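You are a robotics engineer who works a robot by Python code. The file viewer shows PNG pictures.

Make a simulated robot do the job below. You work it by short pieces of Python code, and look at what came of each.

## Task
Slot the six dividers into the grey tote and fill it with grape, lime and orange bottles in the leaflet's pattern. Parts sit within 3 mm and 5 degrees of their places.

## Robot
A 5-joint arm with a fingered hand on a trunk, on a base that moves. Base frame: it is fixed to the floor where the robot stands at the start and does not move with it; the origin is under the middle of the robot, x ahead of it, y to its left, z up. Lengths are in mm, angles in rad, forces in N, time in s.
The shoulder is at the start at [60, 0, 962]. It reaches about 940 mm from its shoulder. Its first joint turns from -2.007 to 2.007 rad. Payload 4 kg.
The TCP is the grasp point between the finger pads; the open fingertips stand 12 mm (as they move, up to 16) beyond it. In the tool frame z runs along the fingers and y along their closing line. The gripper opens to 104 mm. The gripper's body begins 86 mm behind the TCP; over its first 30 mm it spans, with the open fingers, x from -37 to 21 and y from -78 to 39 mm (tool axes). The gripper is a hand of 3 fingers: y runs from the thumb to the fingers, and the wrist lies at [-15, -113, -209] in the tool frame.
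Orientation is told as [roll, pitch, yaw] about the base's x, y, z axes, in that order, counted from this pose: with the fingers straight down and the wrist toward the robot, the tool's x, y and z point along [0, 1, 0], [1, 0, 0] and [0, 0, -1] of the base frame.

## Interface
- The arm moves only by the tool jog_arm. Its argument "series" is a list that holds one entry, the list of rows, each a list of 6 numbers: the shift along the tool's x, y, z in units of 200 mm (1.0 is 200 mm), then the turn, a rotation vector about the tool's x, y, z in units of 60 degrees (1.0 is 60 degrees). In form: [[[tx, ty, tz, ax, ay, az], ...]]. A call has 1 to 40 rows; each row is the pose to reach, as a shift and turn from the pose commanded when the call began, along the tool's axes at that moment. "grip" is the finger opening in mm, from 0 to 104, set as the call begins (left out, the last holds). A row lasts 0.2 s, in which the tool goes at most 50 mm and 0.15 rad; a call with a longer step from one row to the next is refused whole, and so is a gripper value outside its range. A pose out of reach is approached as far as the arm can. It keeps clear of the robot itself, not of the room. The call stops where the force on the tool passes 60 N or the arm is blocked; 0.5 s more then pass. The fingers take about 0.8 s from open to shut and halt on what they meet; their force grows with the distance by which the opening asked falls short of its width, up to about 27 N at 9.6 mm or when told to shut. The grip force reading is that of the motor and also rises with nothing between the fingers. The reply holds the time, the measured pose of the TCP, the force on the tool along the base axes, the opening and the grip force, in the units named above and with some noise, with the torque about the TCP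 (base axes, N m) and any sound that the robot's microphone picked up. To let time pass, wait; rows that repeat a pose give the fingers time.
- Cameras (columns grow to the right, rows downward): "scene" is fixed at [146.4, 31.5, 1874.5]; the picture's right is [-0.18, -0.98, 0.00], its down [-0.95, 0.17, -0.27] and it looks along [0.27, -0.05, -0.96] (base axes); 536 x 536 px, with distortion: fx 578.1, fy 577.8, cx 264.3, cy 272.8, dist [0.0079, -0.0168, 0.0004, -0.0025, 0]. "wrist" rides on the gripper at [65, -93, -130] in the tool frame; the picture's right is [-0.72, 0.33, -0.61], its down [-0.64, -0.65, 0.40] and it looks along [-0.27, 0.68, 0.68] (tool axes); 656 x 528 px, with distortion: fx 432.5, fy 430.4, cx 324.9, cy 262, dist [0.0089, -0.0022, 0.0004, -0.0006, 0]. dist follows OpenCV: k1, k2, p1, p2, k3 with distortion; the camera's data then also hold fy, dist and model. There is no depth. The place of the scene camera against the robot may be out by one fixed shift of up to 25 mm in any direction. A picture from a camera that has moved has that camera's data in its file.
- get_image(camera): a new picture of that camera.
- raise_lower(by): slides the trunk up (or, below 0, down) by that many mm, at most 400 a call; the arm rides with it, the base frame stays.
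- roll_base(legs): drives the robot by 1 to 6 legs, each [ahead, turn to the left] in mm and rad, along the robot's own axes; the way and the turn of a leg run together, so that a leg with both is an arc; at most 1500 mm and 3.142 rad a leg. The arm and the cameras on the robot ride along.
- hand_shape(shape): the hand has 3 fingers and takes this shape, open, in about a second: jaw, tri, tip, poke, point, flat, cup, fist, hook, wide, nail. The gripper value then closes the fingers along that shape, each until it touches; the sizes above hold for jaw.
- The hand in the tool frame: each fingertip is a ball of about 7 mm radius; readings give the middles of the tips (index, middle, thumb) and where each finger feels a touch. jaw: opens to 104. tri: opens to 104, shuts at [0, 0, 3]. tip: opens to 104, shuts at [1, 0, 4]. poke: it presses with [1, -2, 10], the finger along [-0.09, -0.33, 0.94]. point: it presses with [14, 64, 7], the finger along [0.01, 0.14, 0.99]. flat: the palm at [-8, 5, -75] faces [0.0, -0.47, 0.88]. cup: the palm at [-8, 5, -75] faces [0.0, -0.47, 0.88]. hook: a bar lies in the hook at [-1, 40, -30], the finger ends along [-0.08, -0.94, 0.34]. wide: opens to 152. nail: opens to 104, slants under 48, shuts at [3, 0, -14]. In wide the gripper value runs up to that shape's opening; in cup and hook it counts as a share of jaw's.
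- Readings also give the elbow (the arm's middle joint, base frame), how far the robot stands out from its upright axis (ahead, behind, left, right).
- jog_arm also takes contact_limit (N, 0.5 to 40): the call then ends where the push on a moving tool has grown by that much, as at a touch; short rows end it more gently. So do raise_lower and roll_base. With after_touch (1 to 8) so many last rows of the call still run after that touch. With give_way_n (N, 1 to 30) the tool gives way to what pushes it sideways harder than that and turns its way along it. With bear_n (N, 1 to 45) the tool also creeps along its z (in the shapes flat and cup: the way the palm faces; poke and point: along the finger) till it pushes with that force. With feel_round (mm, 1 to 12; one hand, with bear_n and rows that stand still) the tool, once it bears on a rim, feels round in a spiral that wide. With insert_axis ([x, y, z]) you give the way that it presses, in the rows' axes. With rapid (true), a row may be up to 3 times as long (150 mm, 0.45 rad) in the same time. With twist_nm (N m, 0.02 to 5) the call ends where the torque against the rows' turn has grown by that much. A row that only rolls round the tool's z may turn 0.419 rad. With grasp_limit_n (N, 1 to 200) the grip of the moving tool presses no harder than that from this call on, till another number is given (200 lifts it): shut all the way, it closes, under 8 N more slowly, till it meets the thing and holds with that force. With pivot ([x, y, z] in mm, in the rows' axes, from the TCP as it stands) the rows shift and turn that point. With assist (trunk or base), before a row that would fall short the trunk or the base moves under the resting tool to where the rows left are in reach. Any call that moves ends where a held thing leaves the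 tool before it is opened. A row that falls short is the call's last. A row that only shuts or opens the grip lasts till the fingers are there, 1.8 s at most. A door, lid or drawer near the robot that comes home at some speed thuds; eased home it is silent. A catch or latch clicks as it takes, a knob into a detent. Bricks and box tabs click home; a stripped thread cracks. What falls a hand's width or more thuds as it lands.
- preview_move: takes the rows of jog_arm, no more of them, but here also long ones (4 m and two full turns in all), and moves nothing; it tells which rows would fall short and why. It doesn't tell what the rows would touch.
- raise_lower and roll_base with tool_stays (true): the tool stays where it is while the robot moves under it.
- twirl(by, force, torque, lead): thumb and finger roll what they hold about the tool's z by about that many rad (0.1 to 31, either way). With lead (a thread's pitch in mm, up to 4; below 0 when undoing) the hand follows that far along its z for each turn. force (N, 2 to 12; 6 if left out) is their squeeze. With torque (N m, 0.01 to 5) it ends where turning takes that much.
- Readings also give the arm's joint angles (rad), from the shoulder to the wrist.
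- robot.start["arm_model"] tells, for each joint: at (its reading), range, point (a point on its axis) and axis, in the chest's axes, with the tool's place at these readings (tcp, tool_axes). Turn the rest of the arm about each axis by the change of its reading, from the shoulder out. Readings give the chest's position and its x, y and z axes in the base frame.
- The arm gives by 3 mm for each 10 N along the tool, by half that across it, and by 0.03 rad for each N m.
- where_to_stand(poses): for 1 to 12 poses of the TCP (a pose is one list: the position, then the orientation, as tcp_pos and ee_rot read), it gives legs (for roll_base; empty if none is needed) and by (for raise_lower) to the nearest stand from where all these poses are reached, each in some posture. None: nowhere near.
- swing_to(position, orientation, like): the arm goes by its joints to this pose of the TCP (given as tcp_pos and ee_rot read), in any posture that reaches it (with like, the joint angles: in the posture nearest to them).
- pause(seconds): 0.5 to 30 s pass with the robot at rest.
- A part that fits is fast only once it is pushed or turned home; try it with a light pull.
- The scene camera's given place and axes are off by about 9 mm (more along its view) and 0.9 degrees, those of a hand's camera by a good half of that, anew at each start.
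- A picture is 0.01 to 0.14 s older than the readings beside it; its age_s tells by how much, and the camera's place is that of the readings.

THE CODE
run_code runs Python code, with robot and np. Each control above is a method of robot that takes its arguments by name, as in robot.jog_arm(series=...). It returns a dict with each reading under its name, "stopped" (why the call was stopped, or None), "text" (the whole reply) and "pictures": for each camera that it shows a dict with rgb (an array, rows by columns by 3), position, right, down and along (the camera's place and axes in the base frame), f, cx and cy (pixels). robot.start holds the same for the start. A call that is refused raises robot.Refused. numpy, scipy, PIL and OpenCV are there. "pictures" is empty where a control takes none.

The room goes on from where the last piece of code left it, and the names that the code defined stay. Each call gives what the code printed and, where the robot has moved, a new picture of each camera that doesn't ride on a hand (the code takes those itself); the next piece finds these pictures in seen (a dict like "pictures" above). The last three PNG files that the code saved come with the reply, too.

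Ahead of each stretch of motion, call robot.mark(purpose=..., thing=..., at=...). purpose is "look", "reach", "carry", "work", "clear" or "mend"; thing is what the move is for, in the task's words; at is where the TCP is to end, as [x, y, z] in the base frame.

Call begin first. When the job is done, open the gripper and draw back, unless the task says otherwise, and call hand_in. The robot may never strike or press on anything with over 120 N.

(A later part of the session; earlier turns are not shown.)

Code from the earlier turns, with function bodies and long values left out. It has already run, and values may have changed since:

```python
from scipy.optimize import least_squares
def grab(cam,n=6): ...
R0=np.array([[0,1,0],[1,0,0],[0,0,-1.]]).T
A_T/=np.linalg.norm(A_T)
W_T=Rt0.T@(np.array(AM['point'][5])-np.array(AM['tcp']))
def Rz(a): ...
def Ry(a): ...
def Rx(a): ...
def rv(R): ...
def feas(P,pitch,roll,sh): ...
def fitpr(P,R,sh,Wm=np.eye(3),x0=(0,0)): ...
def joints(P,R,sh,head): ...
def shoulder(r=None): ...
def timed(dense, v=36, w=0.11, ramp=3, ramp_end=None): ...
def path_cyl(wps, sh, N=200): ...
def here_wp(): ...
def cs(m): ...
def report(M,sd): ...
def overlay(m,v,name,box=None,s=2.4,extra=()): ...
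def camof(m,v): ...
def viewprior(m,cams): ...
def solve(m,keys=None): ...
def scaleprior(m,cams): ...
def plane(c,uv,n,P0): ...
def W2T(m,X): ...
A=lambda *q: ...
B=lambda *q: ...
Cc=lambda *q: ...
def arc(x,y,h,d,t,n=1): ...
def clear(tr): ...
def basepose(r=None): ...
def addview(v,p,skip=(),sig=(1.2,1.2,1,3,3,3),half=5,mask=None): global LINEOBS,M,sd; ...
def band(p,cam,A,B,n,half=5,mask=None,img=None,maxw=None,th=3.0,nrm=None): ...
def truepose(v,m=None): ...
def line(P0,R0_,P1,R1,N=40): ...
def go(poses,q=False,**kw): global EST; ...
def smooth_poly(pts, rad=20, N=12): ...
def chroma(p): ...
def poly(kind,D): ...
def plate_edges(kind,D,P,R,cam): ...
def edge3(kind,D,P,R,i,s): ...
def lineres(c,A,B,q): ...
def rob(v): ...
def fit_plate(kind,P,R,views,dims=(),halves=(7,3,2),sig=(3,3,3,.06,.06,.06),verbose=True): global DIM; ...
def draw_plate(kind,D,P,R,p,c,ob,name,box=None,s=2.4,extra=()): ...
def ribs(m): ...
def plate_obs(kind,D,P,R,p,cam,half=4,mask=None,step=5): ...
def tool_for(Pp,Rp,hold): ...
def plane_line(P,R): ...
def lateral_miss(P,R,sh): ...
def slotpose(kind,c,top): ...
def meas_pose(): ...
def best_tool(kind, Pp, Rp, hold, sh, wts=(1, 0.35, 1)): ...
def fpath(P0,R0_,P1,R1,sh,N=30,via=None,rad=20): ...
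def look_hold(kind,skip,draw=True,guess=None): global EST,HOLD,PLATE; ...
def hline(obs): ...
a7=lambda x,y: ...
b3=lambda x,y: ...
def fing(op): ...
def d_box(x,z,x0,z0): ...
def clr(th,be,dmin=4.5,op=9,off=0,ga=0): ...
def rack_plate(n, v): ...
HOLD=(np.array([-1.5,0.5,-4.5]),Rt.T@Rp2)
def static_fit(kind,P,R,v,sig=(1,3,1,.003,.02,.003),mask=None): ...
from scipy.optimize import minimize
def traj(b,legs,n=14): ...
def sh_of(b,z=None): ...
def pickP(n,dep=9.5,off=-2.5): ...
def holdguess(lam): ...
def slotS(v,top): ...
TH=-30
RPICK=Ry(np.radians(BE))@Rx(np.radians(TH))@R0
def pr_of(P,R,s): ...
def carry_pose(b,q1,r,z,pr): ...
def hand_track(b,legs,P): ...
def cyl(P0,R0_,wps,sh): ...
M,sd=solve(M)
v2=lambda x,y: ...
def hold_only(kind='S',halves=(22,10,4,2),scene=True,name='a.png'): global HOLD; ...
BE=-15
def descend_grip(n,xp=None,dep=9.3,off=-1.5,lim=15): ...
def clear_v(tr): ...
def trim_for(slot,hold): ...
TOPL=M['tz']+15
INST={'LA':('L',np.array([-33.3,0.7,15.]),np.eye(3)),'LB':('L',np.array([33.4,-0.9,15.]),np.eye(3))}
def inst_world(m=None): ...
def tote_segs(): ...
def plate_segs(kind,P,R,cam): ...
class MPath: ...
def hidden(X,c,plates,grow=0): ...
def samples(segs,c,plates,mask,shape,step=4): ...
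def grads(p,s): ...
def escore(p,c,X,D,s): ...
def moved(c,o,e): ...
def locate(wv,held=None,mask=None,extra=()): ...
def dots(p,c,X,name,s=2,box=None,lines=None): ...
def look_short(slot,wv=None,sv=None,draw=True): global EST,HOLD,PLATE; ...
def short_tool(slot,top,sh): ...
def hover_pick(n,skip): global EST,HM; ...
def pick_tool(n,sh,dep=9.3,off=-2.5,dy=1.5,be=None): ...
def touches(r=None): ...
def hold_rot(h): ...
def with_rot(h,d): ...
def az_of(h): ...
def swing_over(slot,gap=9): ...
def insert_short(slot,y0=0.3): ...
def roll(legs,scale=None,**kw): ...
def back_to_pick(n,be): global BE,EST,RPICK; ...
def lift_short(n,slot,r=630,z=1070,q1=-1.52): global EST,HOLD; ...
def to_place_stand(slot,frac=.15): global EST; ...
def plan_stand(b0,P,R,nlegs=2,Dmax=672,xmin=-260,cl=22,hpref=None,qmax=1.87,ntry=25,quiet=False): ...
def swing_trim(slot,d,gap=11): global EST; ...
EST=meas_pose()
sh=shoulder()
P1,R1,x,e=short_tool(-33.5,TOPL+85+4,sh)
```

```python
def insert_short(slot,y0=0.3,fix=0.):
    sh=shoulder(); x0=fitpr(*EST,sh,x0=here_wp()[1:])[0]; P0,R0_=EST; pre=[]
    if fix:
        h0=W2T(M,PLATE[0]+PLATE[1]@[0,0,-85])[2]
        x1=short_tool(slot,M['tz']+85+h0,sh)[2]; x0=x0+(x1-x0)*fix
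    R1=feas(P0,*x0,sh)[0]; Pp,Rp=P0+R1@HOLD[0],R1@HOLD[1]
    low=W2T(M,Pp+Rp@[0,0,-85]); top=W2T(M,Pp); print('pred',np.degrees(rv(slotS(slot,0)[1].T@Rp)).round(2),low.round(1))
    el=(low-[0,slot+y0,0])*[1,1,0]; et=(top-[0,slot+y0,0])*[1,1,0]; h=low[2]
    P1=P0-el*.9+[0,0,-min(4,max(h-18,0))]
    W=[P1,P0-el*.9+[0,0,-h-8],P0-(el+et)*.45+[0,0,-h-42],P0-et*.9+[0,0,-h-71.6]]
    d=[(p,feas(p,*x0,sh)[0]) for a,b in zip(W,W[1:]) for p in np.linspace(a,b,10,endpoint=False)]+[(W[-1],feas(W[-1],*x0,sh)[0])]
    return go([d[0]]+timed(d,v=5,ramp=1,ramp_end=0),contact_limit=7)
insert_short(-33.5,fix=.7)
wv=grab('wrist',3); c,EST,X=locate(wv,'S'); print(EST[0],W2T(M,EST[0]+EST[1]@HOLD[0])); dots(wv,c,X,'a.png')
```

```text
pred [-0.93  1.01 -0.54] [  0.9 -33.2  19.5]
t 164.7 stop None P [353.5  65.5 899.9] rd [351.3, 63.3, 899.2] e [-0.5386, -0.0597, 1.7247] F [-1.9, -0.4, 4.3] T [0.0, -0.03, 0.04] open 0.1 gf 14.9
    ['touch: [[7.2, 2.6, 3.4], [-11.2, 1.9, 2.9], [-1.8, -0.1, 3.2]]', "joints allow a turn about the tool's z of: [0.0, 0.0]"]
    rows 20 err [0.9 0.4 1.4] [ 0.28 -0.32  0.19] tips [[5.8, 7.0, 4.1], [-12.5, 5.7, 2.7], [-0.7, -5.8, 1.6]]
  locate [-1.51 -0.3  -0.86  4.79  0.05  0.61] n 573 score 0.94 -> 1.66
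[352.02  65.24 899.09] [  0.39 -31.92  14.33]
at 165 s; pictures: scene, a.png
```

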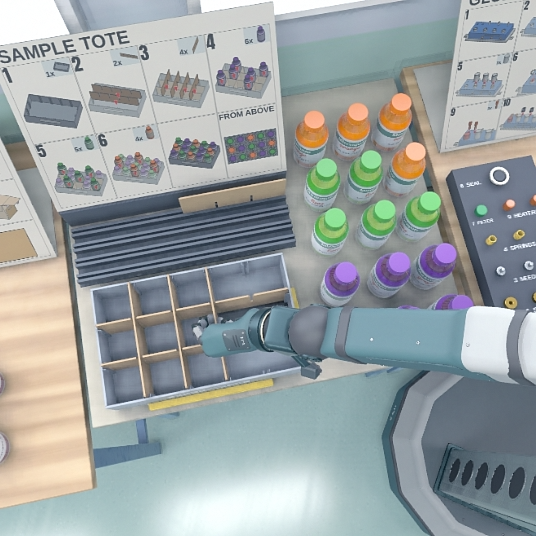

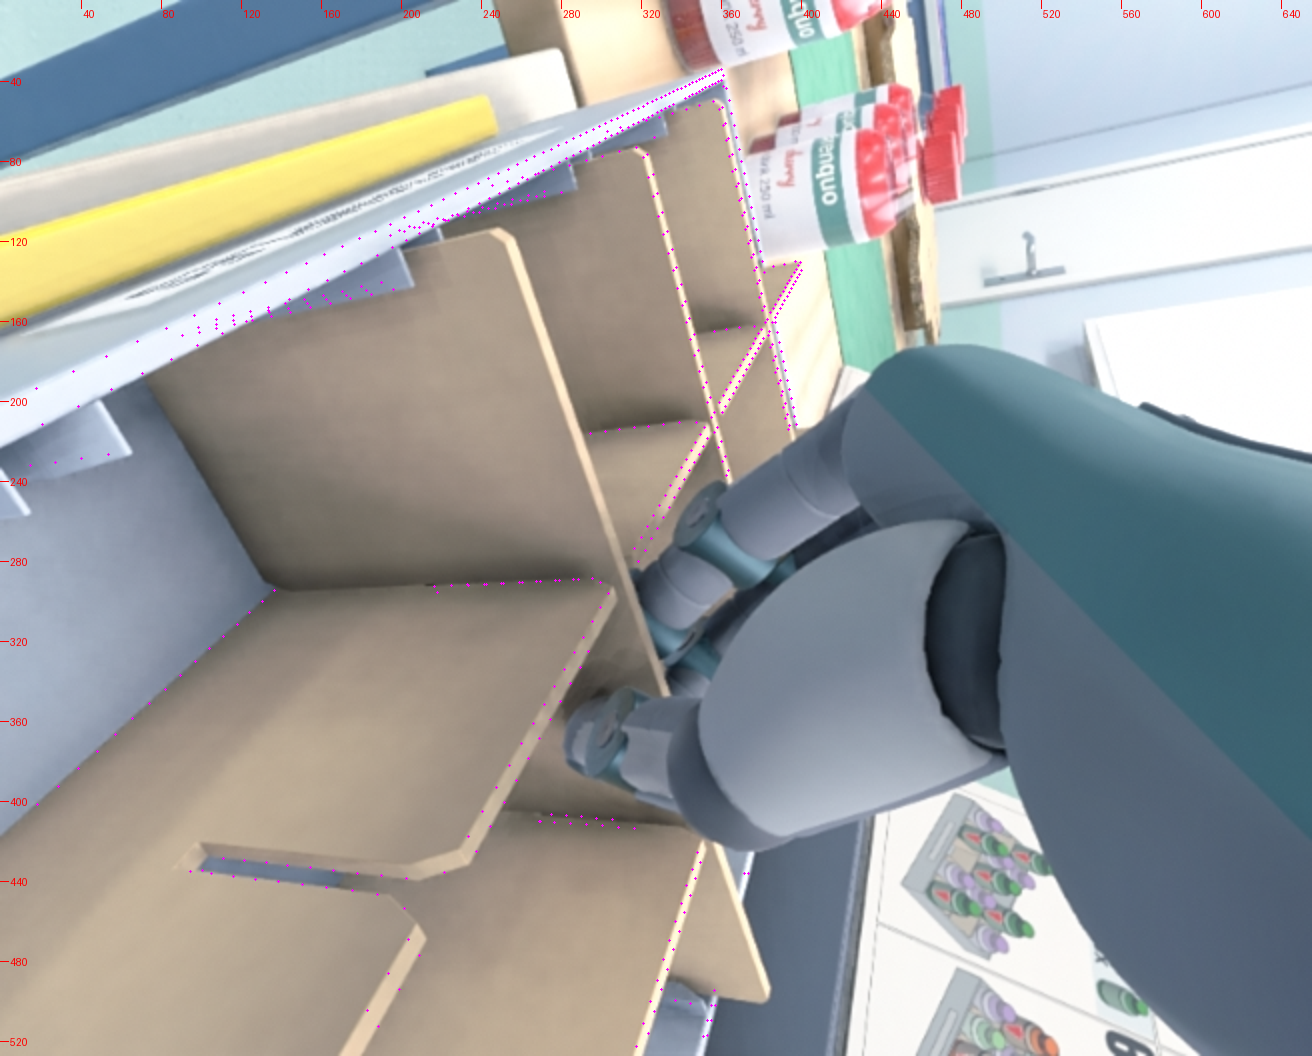

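```python
INST['SC']=('S',np.array([0,-33.,15.]),Rz(np.pi/2))
def plan_stand(b0,P,R,nlegs=2,Dmax=672,xmin=-260,cl=22,hpref=None,qmax=1.87,ntry=25,quiet=False):
    wv=P+R@W_T; best=None; a=R@A_T; dy=(wv[1]-a[1]/a[0]*(wv[0]+100))-b0[1]; sg=-np.sign(dy)
    def un(x): return [(x[2*i]*500,x[2*i+1]) for i in range(nlegs)]
    def end(x): return traj(b0,un(x),1)[-1]
    def cost(x):
        L=un(x); e=end(x); c=sum(abs(d) for d,t in L)/1000+sum(t*t/(abs(d)/600+.12) for d,t in L)*.25
        if hpref is not None: c+=1.0*(e[2]-hpref)**2
        return c+(np.linalg.norm(wv-sh_of(e))/700)**4*.5
    cs_=clear_v(np.array(b0)[None])[0]-1
    def ineq(x):
        tr=traj(b0,un(x)); e=tr[-1]; s=sh_of(e); v=wv-s; q1=e[2]-np.arctan2(v[1],v[0]); cv=clear_v(tr)
        need=np.minimum(min(cl,28),cs_+.03*np.linalg.norm(tr[:,:2]-tr[0,:2],axis=1))
        return np.r_[(cv-need)[1:]/50,(cv[-1]-cl)/50,(tr[1:,0]-xmin)/50,(Dmax-np.linalg.norm(v))/50,qmax-abs(q1),sg*x[::2]-.1]
    rg=np.random.default_rng(0)
    for k in range(ntry):
        f=rg.dirichlet(np.ones(nlegs)*3)*(abs(dy)+60)*sg/500; x0=np.c_[f,rg.normal(0,.45,nlegs)].ravel()
        r=least_squares(lambda x:np.r_[lateral_miss(P,R,sh_of(end(x)))/50,np.minimum(ineq(x),0),(x-x0)*.01],x0,max_nfev=40)
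        if r.cost>.003: continue
        r2=minimize(cost,r.x,method='SLSQP',constraints=[{'type':'eq','fun':lambda x:lateral_miss(P,R,sh_of(end(x)))/50},{'type':'ineq','fun':ineq}],options=dict(maxiter=60))
        for x in(r.x,r2.x):
            if ineq(x).min()>-.03 and abs(lateral_miss(P,R,sh_of(end(x))))<.7 and(best is None or cost(x)<cost(best)): best=x
        if best is not None and k>=5: break
    if best is None: return None
    L=un(best); tr=traj(b0,L); e=tr[-1]; j=joints(P,R,sh_of(e),e[2])
    if not quiet: print('  legs',[(round(d),round(float(np.degrees(t)),1)) for d,t in L],'end',e[:2].round(),np.degrees(e[2]).round(1),'clear',clear_v(tr).min().round(),clear_v(tr)[-1].round(),'xmin',tr[:,0].min().round(),'D',j['D'],'q1',j['q1'],'cost',round(cost(best),2))
    return L,e
b=basepose()
for be in(-17,-19):
    Rk=Rz(.015)@Ry(np.radians(be))@Rx(np.radians(TH))@R0
    for kw in(dict(nlegs=2,Dmax=680,cl=24),dict(nlegs=2,Dmax=686,cl=22),dict(nlegs=3,Dmax=684,cl=22)):
        print(be,kw); plan_stand(b,pickP('4R',off=-2),Rk,hpref=np.radians(-95),xmin=-285,ntry=8,**kw)
```

```text
-17 {'nlegs': 2, 'Dmax': 680, 'cl': 24}
-17 {'nlegs': 2, 'Dmax': 686, 'cl': 22}
  legs [(-421, -55.8), (-689, -4.1)] end [-182.  445.] -94.2 clear 20.0 22.0 xmin -208.0 D 686 q1 -1.185 cost 1.86
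-17 {'nlegs': 3, 'Dmax': 684, 'cl': 22}
  legs [(-272, -44.5), (-449, -13.9), (-377, 1.4)] end [-184.  444.] -91.4 clear 20.0 22.0 xmin -200.0 D 685 q1 -1.136 cost 1.84
-19 {'nlegs': 2, 'Dmax': 680, 'cl': 24}
  legs [(-394, -56.3), (-703, 0.3)] end [-188.  437.] -90.3 clear 20.0 24.0 xmin -194.0 D 680 q1 -1.126 cost 1.86
-19 {'nlegs': 2, 'Dmax': 686, 'cl': 22}
  legs [(-377, -51.6), (-723, -11.2)] end [-181.  437.] -97.2 clear 20.0 22.0 xmin -210.0 D 681 q1 -1.245 cost 1.83
-19 {'nlegs': 3, 'Dmax': 684, 'cl': 22}
  legs [(-89, -18.6), (-325, -33.5), (-676, -9.5)] end [-182.  437.] -95.9 clear 20.0 22.0 xmin -203.0 D 680 q1 -1.223 cost 1.77
at 165 s; pictures: none, as the robot has not moved
```

```python
def back_to_pick(n,be,kws):
    global EST,BE,RPICK
    BE=be; RPICK=Rz(.015)@Ry(np.radians(BE))@Rx(np.radians(TH))@R0; b=basepose(); sh=shoulder(); Pk=pickP(n,off=-2)
    o=None
    for kw in kws: o=o or plan_stand(b,Pk,RPICK,hpref=np.radians(-95),xmin=-285,ntry=12,**kw)
    legs,e=o; prP=pr_of(Pk,RPICK,sh_of(e)); PC,RC=carry_pose(b,-1.58,620,1025,prP)
    print(PC.round(),hand_track(b,legs,PC)[:,:2].tolist())
    robot.mark(purpose='clear',thing='short divider',at=PC.round().tolist())
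    x0=fitpr(*EST,sh,x0=here_wp()[1:])[0]; P0=EST[0]; P1=P0+[0,0,30]
    d=line(P0,EST[1],P1,feas(P1,*x0,sh)[0],10)+path_cyl([(P1,*x0),(P1*.8+PC*.2+[0,0,58],*(x0*.7+prP*.3)),(PC,*prP)],sh)[1:]
    ps=[EST]+timed(d,v=34,w=.11,ramp=3)
    go(ps,grip=10)
    robot.mark(purpose='reach',thing='short divider',at=Pk.round().tolist())
    roll([(d_/1.005,t) for d_,t in legs]); print('planned',e); EST=meas_pose(); print('miss',lateral_miss(Pk,RPICK,shoulder()),joints(*pick_tool(n,shoulder())[:2],shoulder(),basepose()[2]))
back_to_pick('4R',-18,[dict(nlegs=2,Dmax=684,cl=23),dict(nlegs=2,Dmax=686,cl=22)])
```

```text
legs [(-400, -54.1), (-705, -6.5)] end [-183.  441.] -95.0 clear 20.0 23.0 xmin -206.0 D 684 q1 -1.203 cost 1.85
[ 380. -123. 1025.] [[380.0, -123.0], [406.0, -164.0], [421.0, -210.0], [425.0, -259.0], [418.0, -307.0], [414.0, -148.0], [415.0, 10.0], [420.0, 169.0], [430.0, 327.0]]
t 169.2 stop None P [ 380.6 -121.6 1026.2] rd [379.6, -124.3, 1023.9] e [-0.5244, -0.3069, 1.4547] F [-0.2, 0.2, -1.0] T [0.02, 0.0, 0.02] open 10.7 gf 0.0
    ["joints allow a turn about the tool's z of: [0.0, 0.0]"]
    rows 13 err [-0.2 -0.1  0. ] [-0.38  0.07  0.18] tips [[7.8, 11.3, 3.9], [-10.8, 11.2, 2.8], [0.1, -13.3, 3.5]]
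t 175.6 stop None P [ 429.4  326.8 1024.4] rd [427.4, 326.0, 1025.3] e [-0.5208, -0.3038, 0.3991] F [-0.5, -0.8, 0.1] T [-0.02, 0.01, -0.02] open 10.7 gf 0.0
   base [-183.4, 437.3, -1.6527] [-179.1, 438.0, -1.65] [286.0, 286.0, 656.0, 326.0] shoulder [-188.3  377.5 1160.7]
planned [-182.65  441.3    -1.66]
miss -3.815842827093718 {'D': 682, 'q1': np.float64(-1.201), 'q2': np.float64(1.416), 'q4': np.float64(0.639), 'q6': np.float64(0.008), 'off': np.float64(0.0), 'elbow': array([ 118.,  229., 1176.]), 'wrist': array([ 417.,   84., 1044.])}
at 176 s; pictures: scene
```

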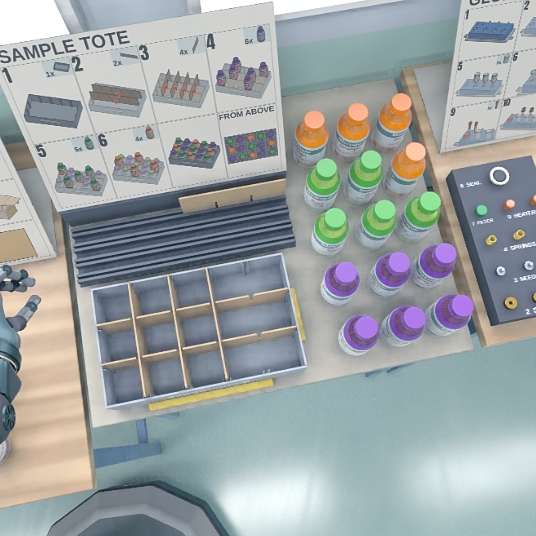

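```python
PH=hover_pick('4R',('L1','L2','3L','3R','4L'))
print(meas_pose()[0])
```

```text
[-29.64 -18.06   0.81] {'D': 684, 'q1': np.float64(-1.202), 'q2': np.float64(1.428), 'q4': np.float64(0.614), 'q6': np.float64(0.022), 'off': np.float64(0.0), 'elbow': array([ 119.,  229., 1172.]), 'wrist': array([ 418.,   84., 1044.])}
t 178.7 stop None P [587.7  -3.3 930.8] rd [587.2, -3.7, 928.8] e [-0.5162, -0.3131, 0.0147] F [0.3, 0.0, 0.7] T [0.01, -0.01, -0.02] open 10.7 gf 0.1
    ["joints allow a turn about the tool's z of: [0.0, 0.0]"]
    rows 14 err [ 1.2  0.7 -1. ] [0.07 0.13 0.09] tips [[7.8, 11.3, 3.9], [-10.8, 11.2, 2.8], [0.1, -13.3, 3.5]]
cost 178.0
cost 178.0
wk8 [-0.4, -0.0, -0.43, -0.84, 0.05, 0.54] {'4R': 27}
true [587.3  -3.3 930.4] aim [586.3  -4.2 930.8]
[587.46  -3.49 929.82]
at 179 s; pictures: scene, a.png
```

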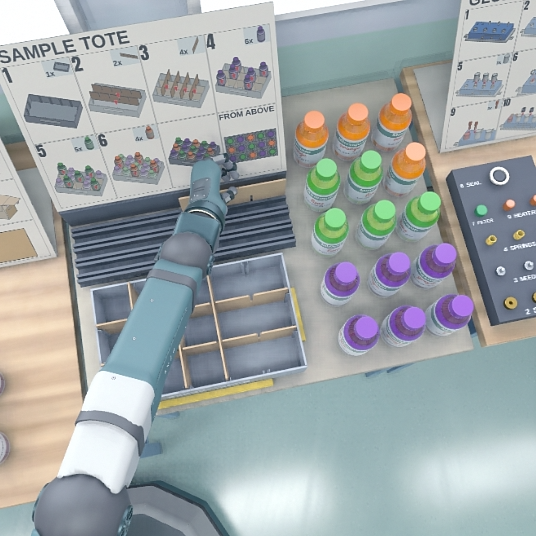

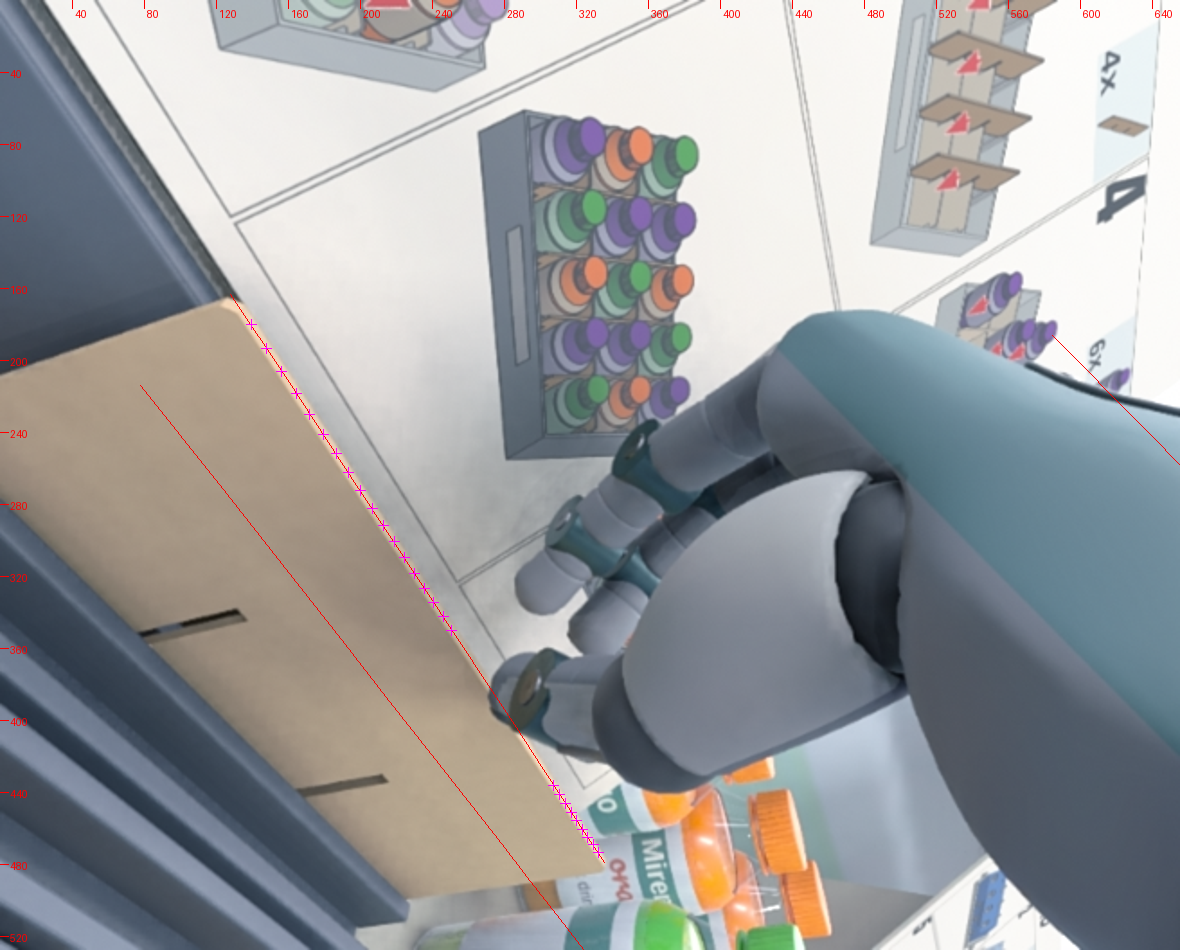

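```python
EST=(meas_pose()[0]*.7+PH*.3,EST[1])
ok=descend_grip('4R',dep=10.0,off=-2.2); print(ok,touches())
if ok and touches()==3:
    EST=meas_pose()
    if lift_short('4R',-100.5,r=640,q1=-1.5): wv,sv=hold_only(halves=(14,7,3,2))
```

```text
t 180.5 stop None P [584.4  -4.8 899.9] rd [583.7, -5.1, 897.9] e [-0.5184, -0.3142, 0.0127] F [0.3, 0.1, -0.5] T [-0.01, 0.01, -0.02] open 10.7 gf 0.0
    ["joints allow a turn about the tool's z of: [0.0, 0.0]"]
    rows 7 err [-0.6 -0.2  0.1] [ 0.03  0.05 -0.04] tips [[7.8, 11.3, 3.9], [-10.8, 11.2, 2.8], [0.1, -13.3, 3.5]]
t 181.5 stop None P [584.2  -4.9 900.3] rd [583.5, -5.2, 898.3] e [-0.5185, -0.3136, 0.0128] F [0.2, 0.4, 0.1] T [0.02, 0.01, 0.03] open 2.2 gf 15.0
    ['mean force: [-0.12, 0.16, 0.18]', 'touch: [[4.1, 0.8, 1.9], [-10.3, 3.3, 1.8], [0.2, -1.6, 3.2]]', "joints allow a turn about the tool's z of: [0.0, 0.0]"]
[[4.4, 4.6, 3.2], [-11.2, 7.7, 3.0], [-0.3, -6.3, 1.7]]
True 3
t 183.4 stop None P [581.1  -4.4 931.4] rd [579.7, -5.5, 930.2] e [-0.5205, -0.3141, 0.0128] F [0.2, -0.5, -0.2] T [-0.02, -0.01, 0.0] open 1.6 gf 15.0
    ['touch: [[4.4, 1.0, 2.6], [-10.6, 0.8, 1.8], [-0.2, -2.4, 2.9]]', "joints allow a turn about the tool's z of: [0.0, 0.0]"]
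    rows 7 err [-0.6  0.1  0.5] [-0.11 -0.01  0.07] tips [[4.4, 4.6, 3.2], [-11.3, 6.8, 3.9], [-0.3, -6.3, 1.7]]
t 186.8 stop None P [ 443.3  270.4 1068.6] rd [442.6, 268.9, 1069.0] e [-0.5159, -0.1038, 0.3788] F [-0.4, -0.9, 0.1] T [0.04, 0.02, -0.02] open 1.5 gf 15.1
    ['touch: [[6.0, 1.0, 2.5], [-11.4, 1.1, 1.9], [0.1, -1.3, 2.9]]', "joints allow a turn about the tool's z of: [0.0, 0.0]"]
    rows 15 err [ 0.3  0.1 -1.2] [ 0.04 -0.09 -0.13] tips [[6.2, 5.2, 3.9], [-11.2, 6.8, 3.1], [-0.3, -6.3, 1.7]]
plate [ 443.1   269.51 1080.04] sd [0.251, 0.062, 0.145, 0.001, 0.002, 0.001] n [88] cost 17.0 {}
hold [-6.28  0.66 -9.6 ] rot vs tool (tilt,lean,yaw) [-0.1   7.89 -2.74]
at 187 s; pictures: scene, a.png
```

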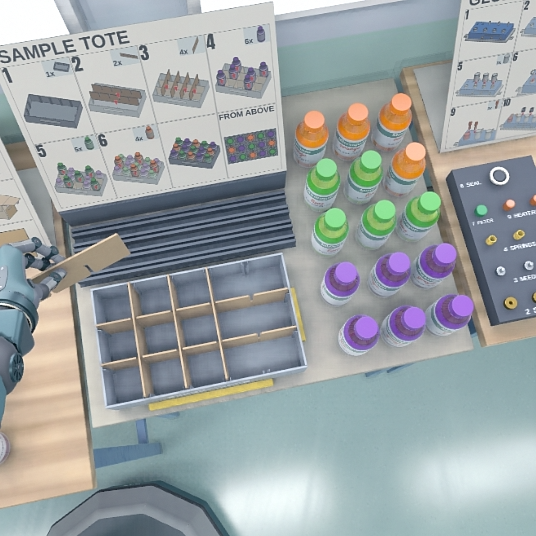

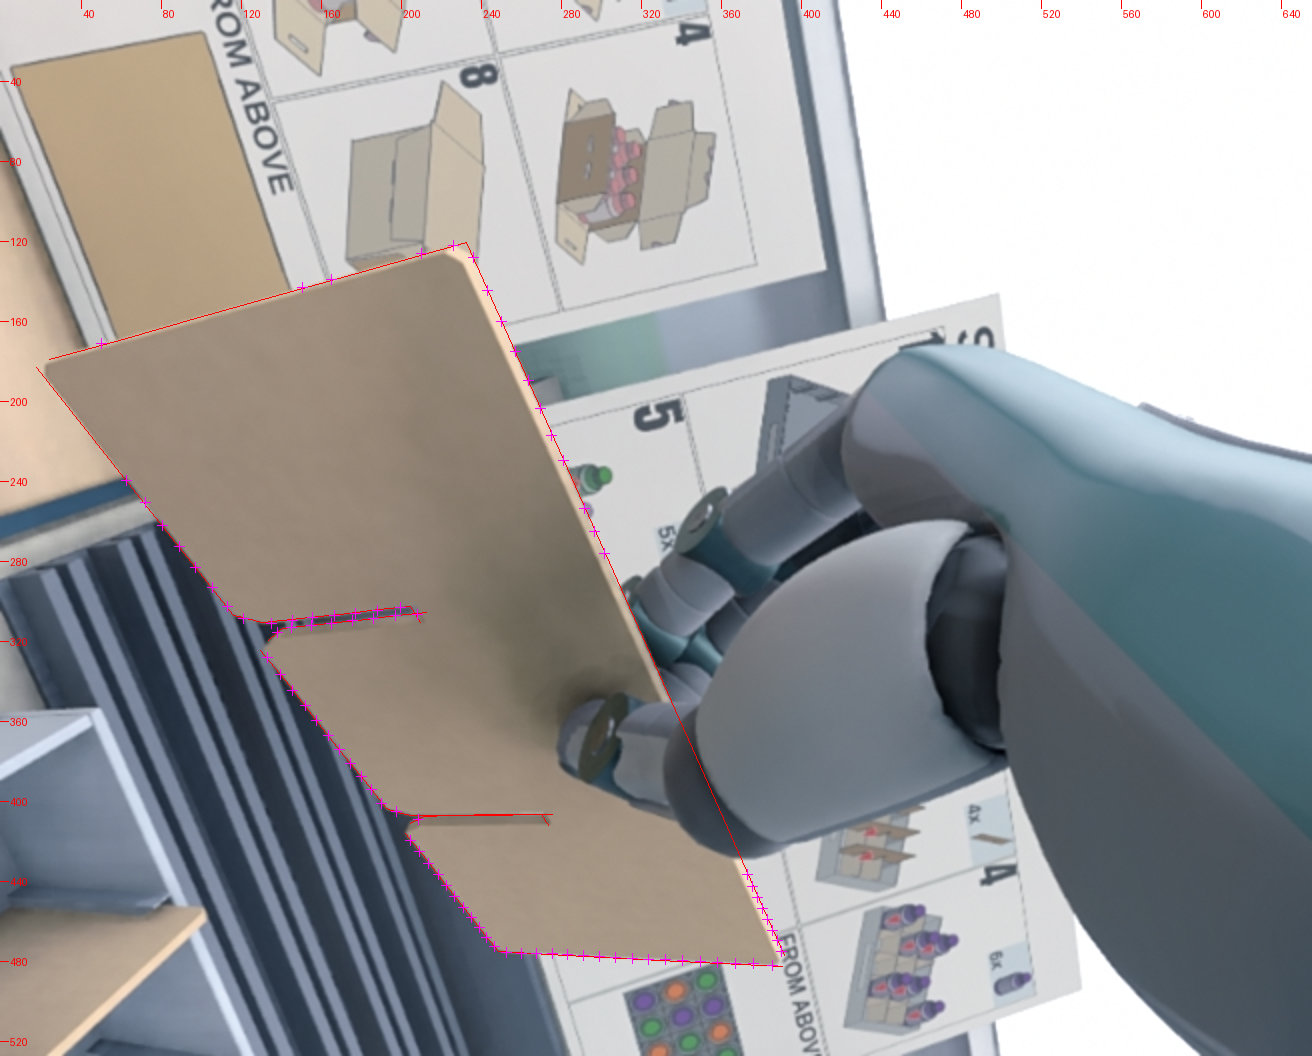

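```python
to_place_stand(-100.5,frac=.3)
```

```text
az now 62.7 expected 62.4
Traceback (most recent call last):
  File "code78", line 2, in <module>
    to_place_stand(-100.5,frac=.3)
    ~~~~~~~~~~~~~~^^^^^^^^^^^^^^^^
  File "code69", line 9, in to_place_stand
    legs,e=o; print(hand_track(b,legs,EST[0])[:,:2].tolist())
    ^^^^^^
TypeError: cannot unpack non-iterable NoneType object
at 187 s; pictures: none, as the robot has not moved
```

```python
b=basepose(); print(b,clear_v(b[None]))
d=hold_rot(HOLD); hs=with_rot(HOLD,d+[0,(5.85-d[1])*.3,(-2.5-d[2])*.3]); Pd,Rd=tool_for(*slotS(-100.5,M['tz']+60),hs)
print(clear_v(traj(b,[(300,0)],10)).round())
opts=[]
for nl,kw in((2,dict(cl=18,xmin=-280,Dmax=665,qmax=1.83)),(3,dict(cl=45,xmin=-280,Dmax=660,qmax=1.82)),(3,dict(cl=32,xmin=-280,Dmax=665,qmax=1.83))):
    print(nl,kw); opts.append(plan_stand(b,Pd,Rd,nl,ntry=14,**kw))
```

```text
[-183.5   437.5    -1.65] [23.46]
[ 23.  23.  23.  23.  23.  25.  27.  45.  72. 100. 120.]
2 {'cl': 18, 'xmin': -280, 'Dmax': 665, 'qmax': 1.83}
  legs [(716, 6.4), (384, 45.9)] end [ -46. -617.] -42.4 clear 18.0 18.0 xmin -205.0 D 585 q1 -1.83 cost 1.56
3 {'cl': 45, 'xmin': -280, 'Dmax': 660, 'qmax': 1.82}
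3 {'cl': 32, 'xmin': -280, 'Dmax': 665, 'qmax': 1.83}
at 187 s; pictures: none, as the robot has not moved
```

```python
def plan_stand(b0,P,R,nlegs=2,Dmax=672,xmin=-260,cl=22,hpref=None,qmax=1.87,ntry=25,quiet=False):
    wv=P+R@W_T; best=None; a=R@A_T; dy=(wv[1]-a[1]/a[0]*(wv[0]+100))-b0[1]; sg=-np.sign(dy)
    def un(x): return [(x[2*i]*500,x[2*i+1]) for i in range(nlegs)]
    def end(x): return traj(b0,un(x),1)[-1]
    def cost(x):
        L=un(x); e=end(x); c=sum(abs(d) for d,t in L)/1000+sum(t*t/(abs(d)/600+.12) for d,t in L)*.25
        if hpref is not None: c+=1.0*(e[2]-hpref)**2
        return c+(np.linalg.norm(wv-sh_of(e))/700)**4*.5
    cs_=clear_v(np.array(b0)[None])[0]-2
    def ineq(x):
        tr=traj(b0,un(x)); e=tr[-1]; s=sh_of(e); v=wv-s; q1=e[2]-np.arctan2(v[1],v[0]); cv=clear_v(tr)
        need=np.minimum(min(cl,32),cs_+.05*np.maximum(0,np.linalg.norm(tr[:,:2]-tr[0,:2],axis=1)-230))
        return np.r_[(cv-need)[1:]/50,(cv[-1]-cl)/50,(tr[1:,0]-xmin)/50,(Dmax-np.linalg.norm(v))/50,qmax-abs(q1),sg*x[::2]-.1]
    rg=np.random.default_rng(0)
    for k in range(ntry):
        f=rg.dirichlet(np.ones(nlegs)*3)*(abs(dy)+60)*sg/500; x0=np.c_[f,rg.normal(0,.45,nlegs)].ravel()
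        r=least_squares(lambda x:np.r_[lateral_miss(P,R,sh_of(end(x)))/50,np.minimum(ineq(x),0),(x-x0)*.01],x0,max_nfev=40)
        if r.cost>.003: continue
        r2=minimize(cost,r.x,method='SLSQP',constraints=[{'type':'eq','fun':lambda x:lateral_miss(P,R,sh_of(end(x)))/50},{'type':'ineq','fun':ineq}],options=dict(maxiter=60))
        for x in(r.x,r2.x):
            if ineq(x).min()>-.03 and abs(lateral_miss(P,R,sh_of(end(x))))<.7 and(best is None or cost(x)<cost(best)): best=x
        if best is not None and k>=5: break
    if best is None: return None
    L=un(best); tr=traj(b0,L); e=tr[-1]; j=joints(P,R,sh_of(e),e[2])
    if not quiet: print('  legs',[(round(d),round(float(np.degrees(t)),1)) for d,t in L],'end',e[:2].round(),np.degrees(e[2]).round(1),'clear',clear_v(tr).min().round(),clear_v(tr)[-1].round(),'xmin',tr[:,0].min().round(),'D',j['D'],'q1',j['q1'],'cost',round(cost(best),2))
    return L,e
to_place_stand(-100.5,frac=.3)
```

```text
az now 62.7 expected 62.4
  legs [(729, 3.0), (412, 49.9)] end [ -67. -657.] -41.9 clear 23.0 45.0 xmin -224.0 D 628 q1 -1.82 cost 1.7
[[443.0, 270.0], [431.0, 96.0], [422.0, -78.0], [415.0, -251.0], [410.0, -425.0], [432.0, -387.0], [446.0, -346.0], [450.0, -302.0], [445.0, -259.0]]
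t 193.3 stop None P [ 448.8 -224.  1070.1] rd [446.7, -226.9, 1069.3] e [-0.5147, -0.1046, 1.2882] F [-0.1, 0.8, -0.2] T [0.02, -0.03, 0.0] open 2.4 gf 15.3
    ['touch: [[8.0, 0.3, 2.8], [-11.0, 2.4, 2.1], [-0.2, -1.8, 3.4]]']
   base [-68.5, -616.6, -0.7428] [-70.4, -619.1, -0.741] [286.0, 286.0, 679.0, 326.0] shoulder [ -24.3 -657.2 1162.3]
planned [ -67.07 -656.87   -0.73]
plate [ 448.54 -224.99 1081.89] sd [0.113, 0.169, 0.118, 0.002, 0.001, 0.001] n [89] cost 24.1 {}
hold [ -5.85   0.26 -10.25] rot vs tool (tilt,lean,yaw) [-1.12  5.9  -3.  ]
trim (np.float64(29.002744900772704), array([ -47.14, -636.22,   -0.74]))
at 193 s; pictures: scene, a.png
```

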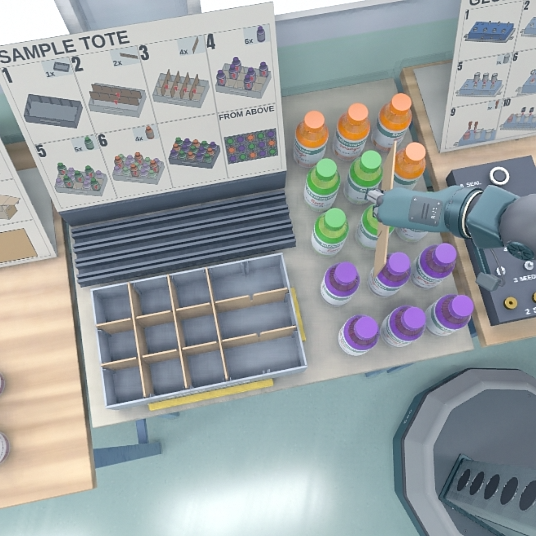

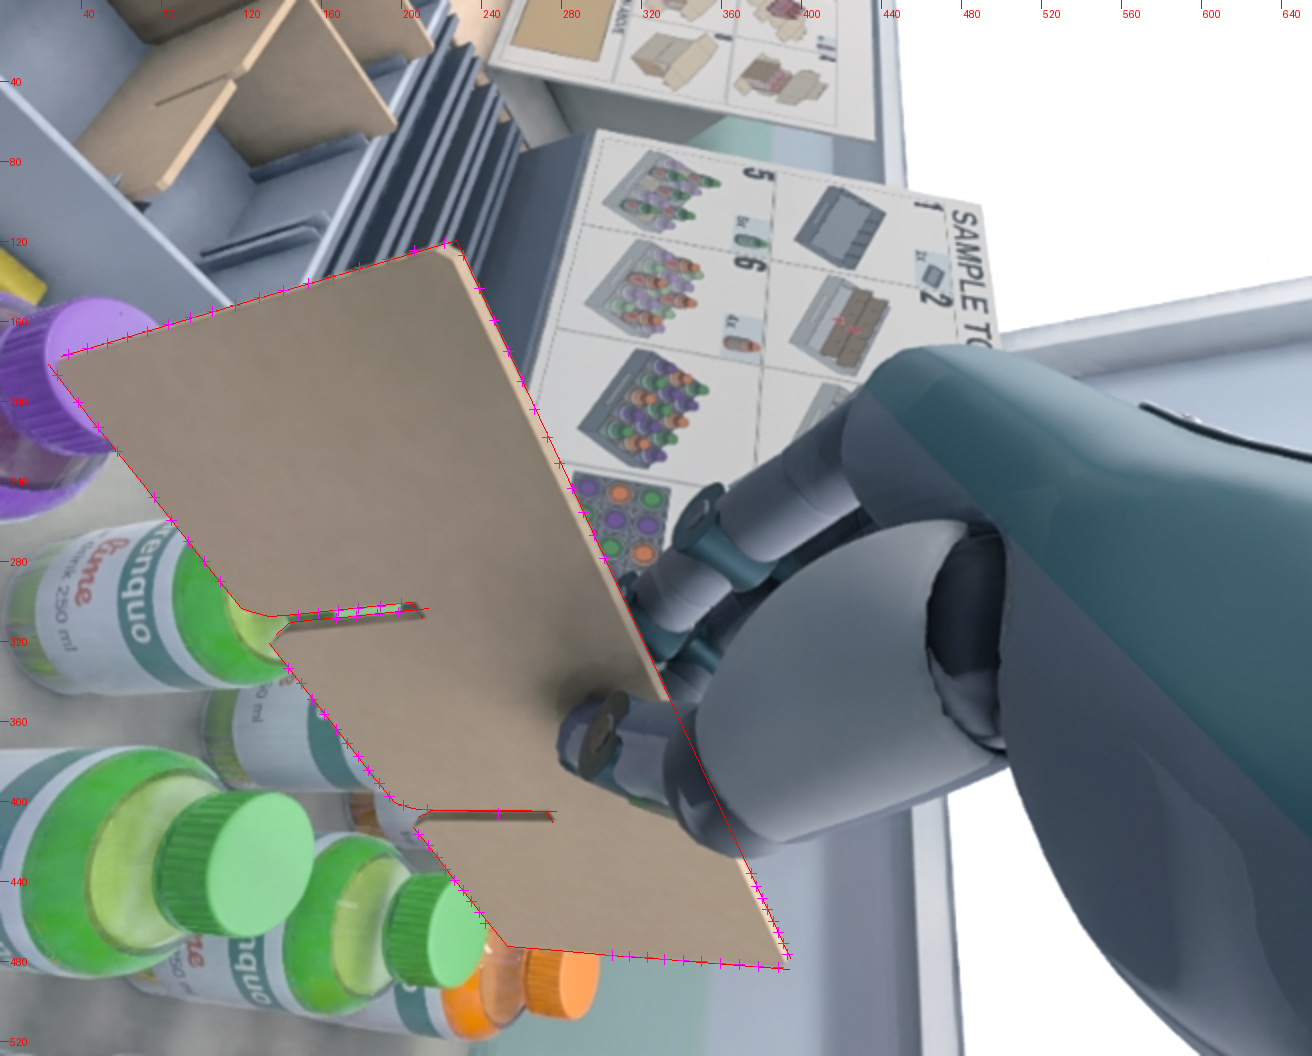

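```python
print(EST, HOLD, shoulder(), basepose())
```

```text
(array([ 447.73, -225.47, 1069.71]), array([[-0.82,  0.28,  0.5 ],
       [ 0.29,  0.95, -0.05],
       [-0.49,  0.1 , -0.87]])) (array([ -5.85,   0.26, -10.25]), array([[ 0.01,  0.88, -0.48],
       [ 0.99,  0.05,  0.1 ],
       [ 0.12, -0.48, -0.87]])) [ -24.3  -657.18 1162.31] [ -68.5  -616.6    -0.74]
at 193 s; pictures: none, as the robot has not moved
```

```python
slot=-100.5; d=27; gap=11
b=basepose(); sh=shoulder(); b2=arc(*b,d,0)[-1]; print(clear_v(b2[None]))
P1,R1,x,e=short_tool(slot,TOPL+85+gap,sh_of(b2)); print(P1,x,e,joints(P1,R1,sh_of(b2),b2[2]))
Pq=P1+np.r_[b[:2]-b2[:2],0]; x0=np.array(here_wp()[1:])
mid=np.r_[(EST[0][:2]*.25+Pq[:2]*.75),max(Pq[2]+58,EST[0][2]-8)]
print(mid,Pq)
rows=timed(cyl(*EST,[(mid,x*.7+x0*.3),(Pq,x)],sh),v=32,w=.1,ramp=3,ramp_end=4)
caps=np.array([[M[n+'x'],M[n+'y']] for n in ['P1','P2','P3','P4','P5','P6','G1','G2','G3','G4','G5','O1','O2','O3','O4']])
for P,R in rows:
    Pp,Rp=P+R@HOLD[0],R@HOLD[1]
    pts=np.array([Pp+Rp@[0,s,-85] for s in np.linspace(-97.5,97.5,40)])
    dd=np.linalg.norm(pts[:,None,:2]-caps[None],axis=2).min()
    print(P.round(),pts[0].round(),pts[-1].round(),'min horiz dist to cap axis',dd.round(1))
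```

```text
[18.05]
[353.31  -0.28 993.96] [-0.24 -0.67] [-0.05  0.1  -0.06] {'D': 605, 'q1': np.float64(-1.84), 'q2': np.float64(0.912), 'q4': np.float64(1.257), 'q6': np.float64(0.087), 'off': np.float64(0.0), 'elbow': array([ 128., -416., 1340.]), 'wrist': array([ 272., -137., 1172.])}
[ 362.    -42.88 1061.71] [333.42  17.98 993.96]
[ 445. -218. 1070.] [ 538. -250.  997.] [ 353. -188.  996.] min horiz dist to cap axis 19.4
[ 439. -203. 1070.] [ 533. -233.  997.] [ 347. -175.  996.] min horiz dist to cap axis 25.8
[ 430. -181. 1069.] [ 524. -208.  997.] [ 337. -157.  996.] min horiz dist to cap axis 9.5
[ 417. -153. 1069.] [ 513. -176.  996.] [ 323. -132.  995.] min horiz dist to cap axis 4.1
[ 404. -124. 1068.] [ 500. -143.  995.] [ 308. -107.  994.] min horiz dist to cap axis 24.4
[ 389.  -96. 1066.] [ 486. -111.  994.] [293. -83. 993.] min horiz dist to cap axis 53.6
[ 375.  -68. 1064.] [472. -79. 991.] [278. -59. 991.] min horiz dist to cap axis 85.6
[ 361.  -40. 1061.] [458. -48. 988.] [264. -34. 988.] min horiz dist to cap axis 117.3
[ 349.  -16. 1045.] [446. -21. 972.] [252. -14. 971.] min horiz dist to cap axis 141.3
[ 342.   -2. 1025.] [440.  -5. 952.] [245.  -1. 952.] min horiz dist to cap axis 156.6
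[ 337.    8. 1010.] [435.   6. 937.] [240.   8. 936.] min horiz dist to cap axis 167.0
[335.  15. 999.] [432.  13. 926.] [237.  14. 926.] min horiz dist to cap axis 173.7
[333.  18. 994.] [431.  17. 921.] [236.  17. 921.] min horiz dist to cap axis 177.1
at 193 s; pictures: none, as the robot has not moved
```

```python
robot.mark(purpose="carry",thing="short divider",at=[353.,-1.,920.])
swing_trim(-100.5,27)
```

```text
clear after trim [18.05]
resid [-0.05  0.1  -0.06] {'D': 605, 'q1': np.float64(-1.84), 'q2': np.float64(0.912), 'q4': np.float64(1.257), 'q6': np.float64(0.087), 'off': np.float64(0.0), 'elbow': array([ 128., -416., 1340.]), 'wrist': array([ 272., -137., 1172.])}
t 196.4 stop None P [333.4  20.  994.1] rd [333.4, 18.8, 994.2] e [-0.5079, -0.1073, 1.6228] F [-0.3, -0.4, 1.3] T [-0.02, -0.03, -0.03] open 2.4 gf 15.2
    ['touch: [[7.3, 1.3, 2.9], [-11.0, 1.9, 2.1], [0.5, -2.1, 3.6]]', "joints allow a turn about the tool's z of: [0.0, 0.0]"]
    rows 13 err [-0.   1.4  0.2] [ 0.37 -0.01 -0.11] tips [[7.5, 5.1, 2.3], [-10.7, 5.5, 2.3], [-0.3, -6.3, 1.7]]
plate [ 333.55   19.56 1005.62] sd [0.067, 0.24, 0.161, 0.002, 0.001, 0.001] n [51] cost 3.8 {}
hold [ -5.68   0.83 -10.03] rot vs tool (tilt,lean,yaw) [-1.43  6.   -3.2 ]
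trim (np.float64(36.031473265372576), array([ -41.85, -641.06,   -0.74]))
at 196 s; pictures: scene, a.png
```

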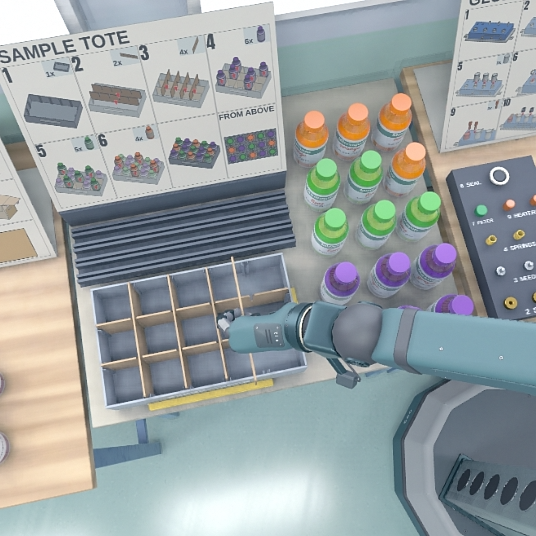

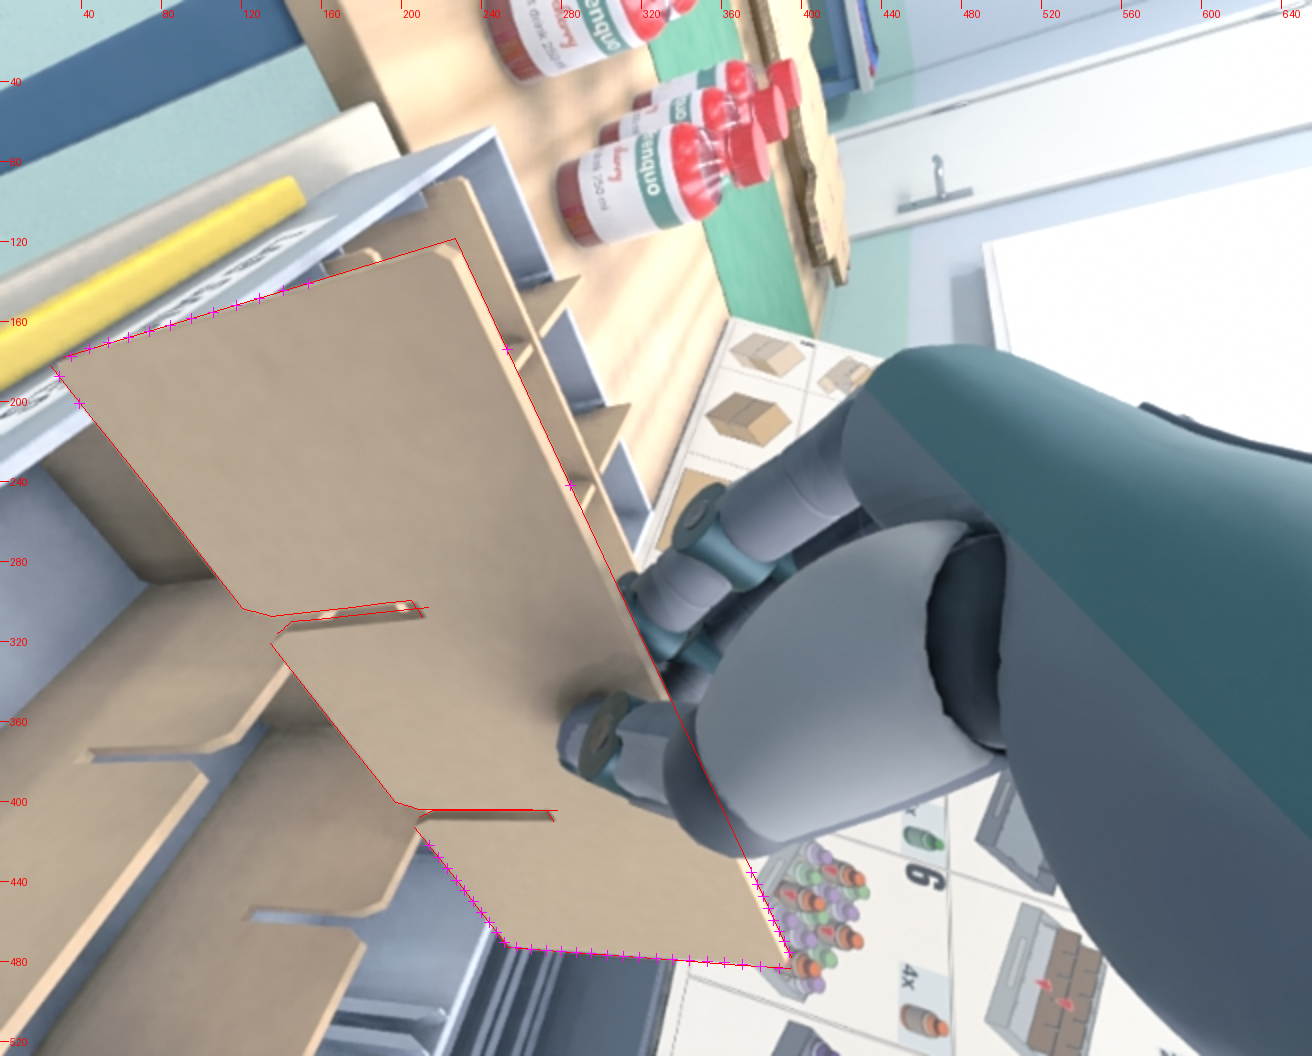

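```python
b=basepose()
for d in (27,30,33):
    b2=arc(*b,d,0)[-1]; print(d,clear_v(b2[None]),short_tool(-100.5,TOPL+85+4,sh_of(b2))[3])
roll([[30,0]]); EST=meas_pose()
hold_only(halves=(8,4,2)); look_short(-100.5)
```

```text
27 [18.] [-0.21  0.44 -0.27]
30 [16.91] [-0.14  0.29 -0.18]
33 [16.31] [-0.07  0.15 -0.09]
t 197.8 stop None P [356.7  -1.5 994.8] rd [356.6, -2.4, 993.9] e [-0.5086, -0.1057, 1.6206] F [-0.4, 0.5, -0.5] T [-0.01, -0.01, 0.03] open 1.8 gf 15.4
    ['touch: [[7.1, 2.5, 2.8], [-11.1, 1.9, 2.0], [0.0, -0.6, 3.3]]']
   base [-46.9, -636.1, -0.7441] [-43.7, -637.2, -0.746] [286.0, 286.0, 775.0, 326.0] shoulder [  -2.8 -676.7 1162.4]
plate [ 356.88   -2.08 1006.65] sd [0.366, 0.312, 0.199, 0.002, 0.002, 0.002] n [51] cost 12.3 {}
hold [ -5.87   0.67 -10.28] rot vs tool (tilt,lean,yaw) [-1.17  6.05 -3.05]
  locate [-0.26  0.05 -0.56 -0.2   0.31  0.86] n 792 score 1.66 -> 1.82
plate [ 356.91   -0.97 1005.28] sd [0.103, 0.136, 0.121, 0.001, 0.001, 0.001] n [51, 45] cost 29.3 {}
  tool [356.5  -1.4 994.2] hold [-5.72  1.62 -9.33] lower corners [[-93.31, 1.01, 24.59], [101.68, -0.92, 26.52]] top [  3.34   0.38 110.55] tilt,lean,yaw [-0.57  0.23 -0.57]
at 198 s; pictures: scene, a.png, b.png
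```

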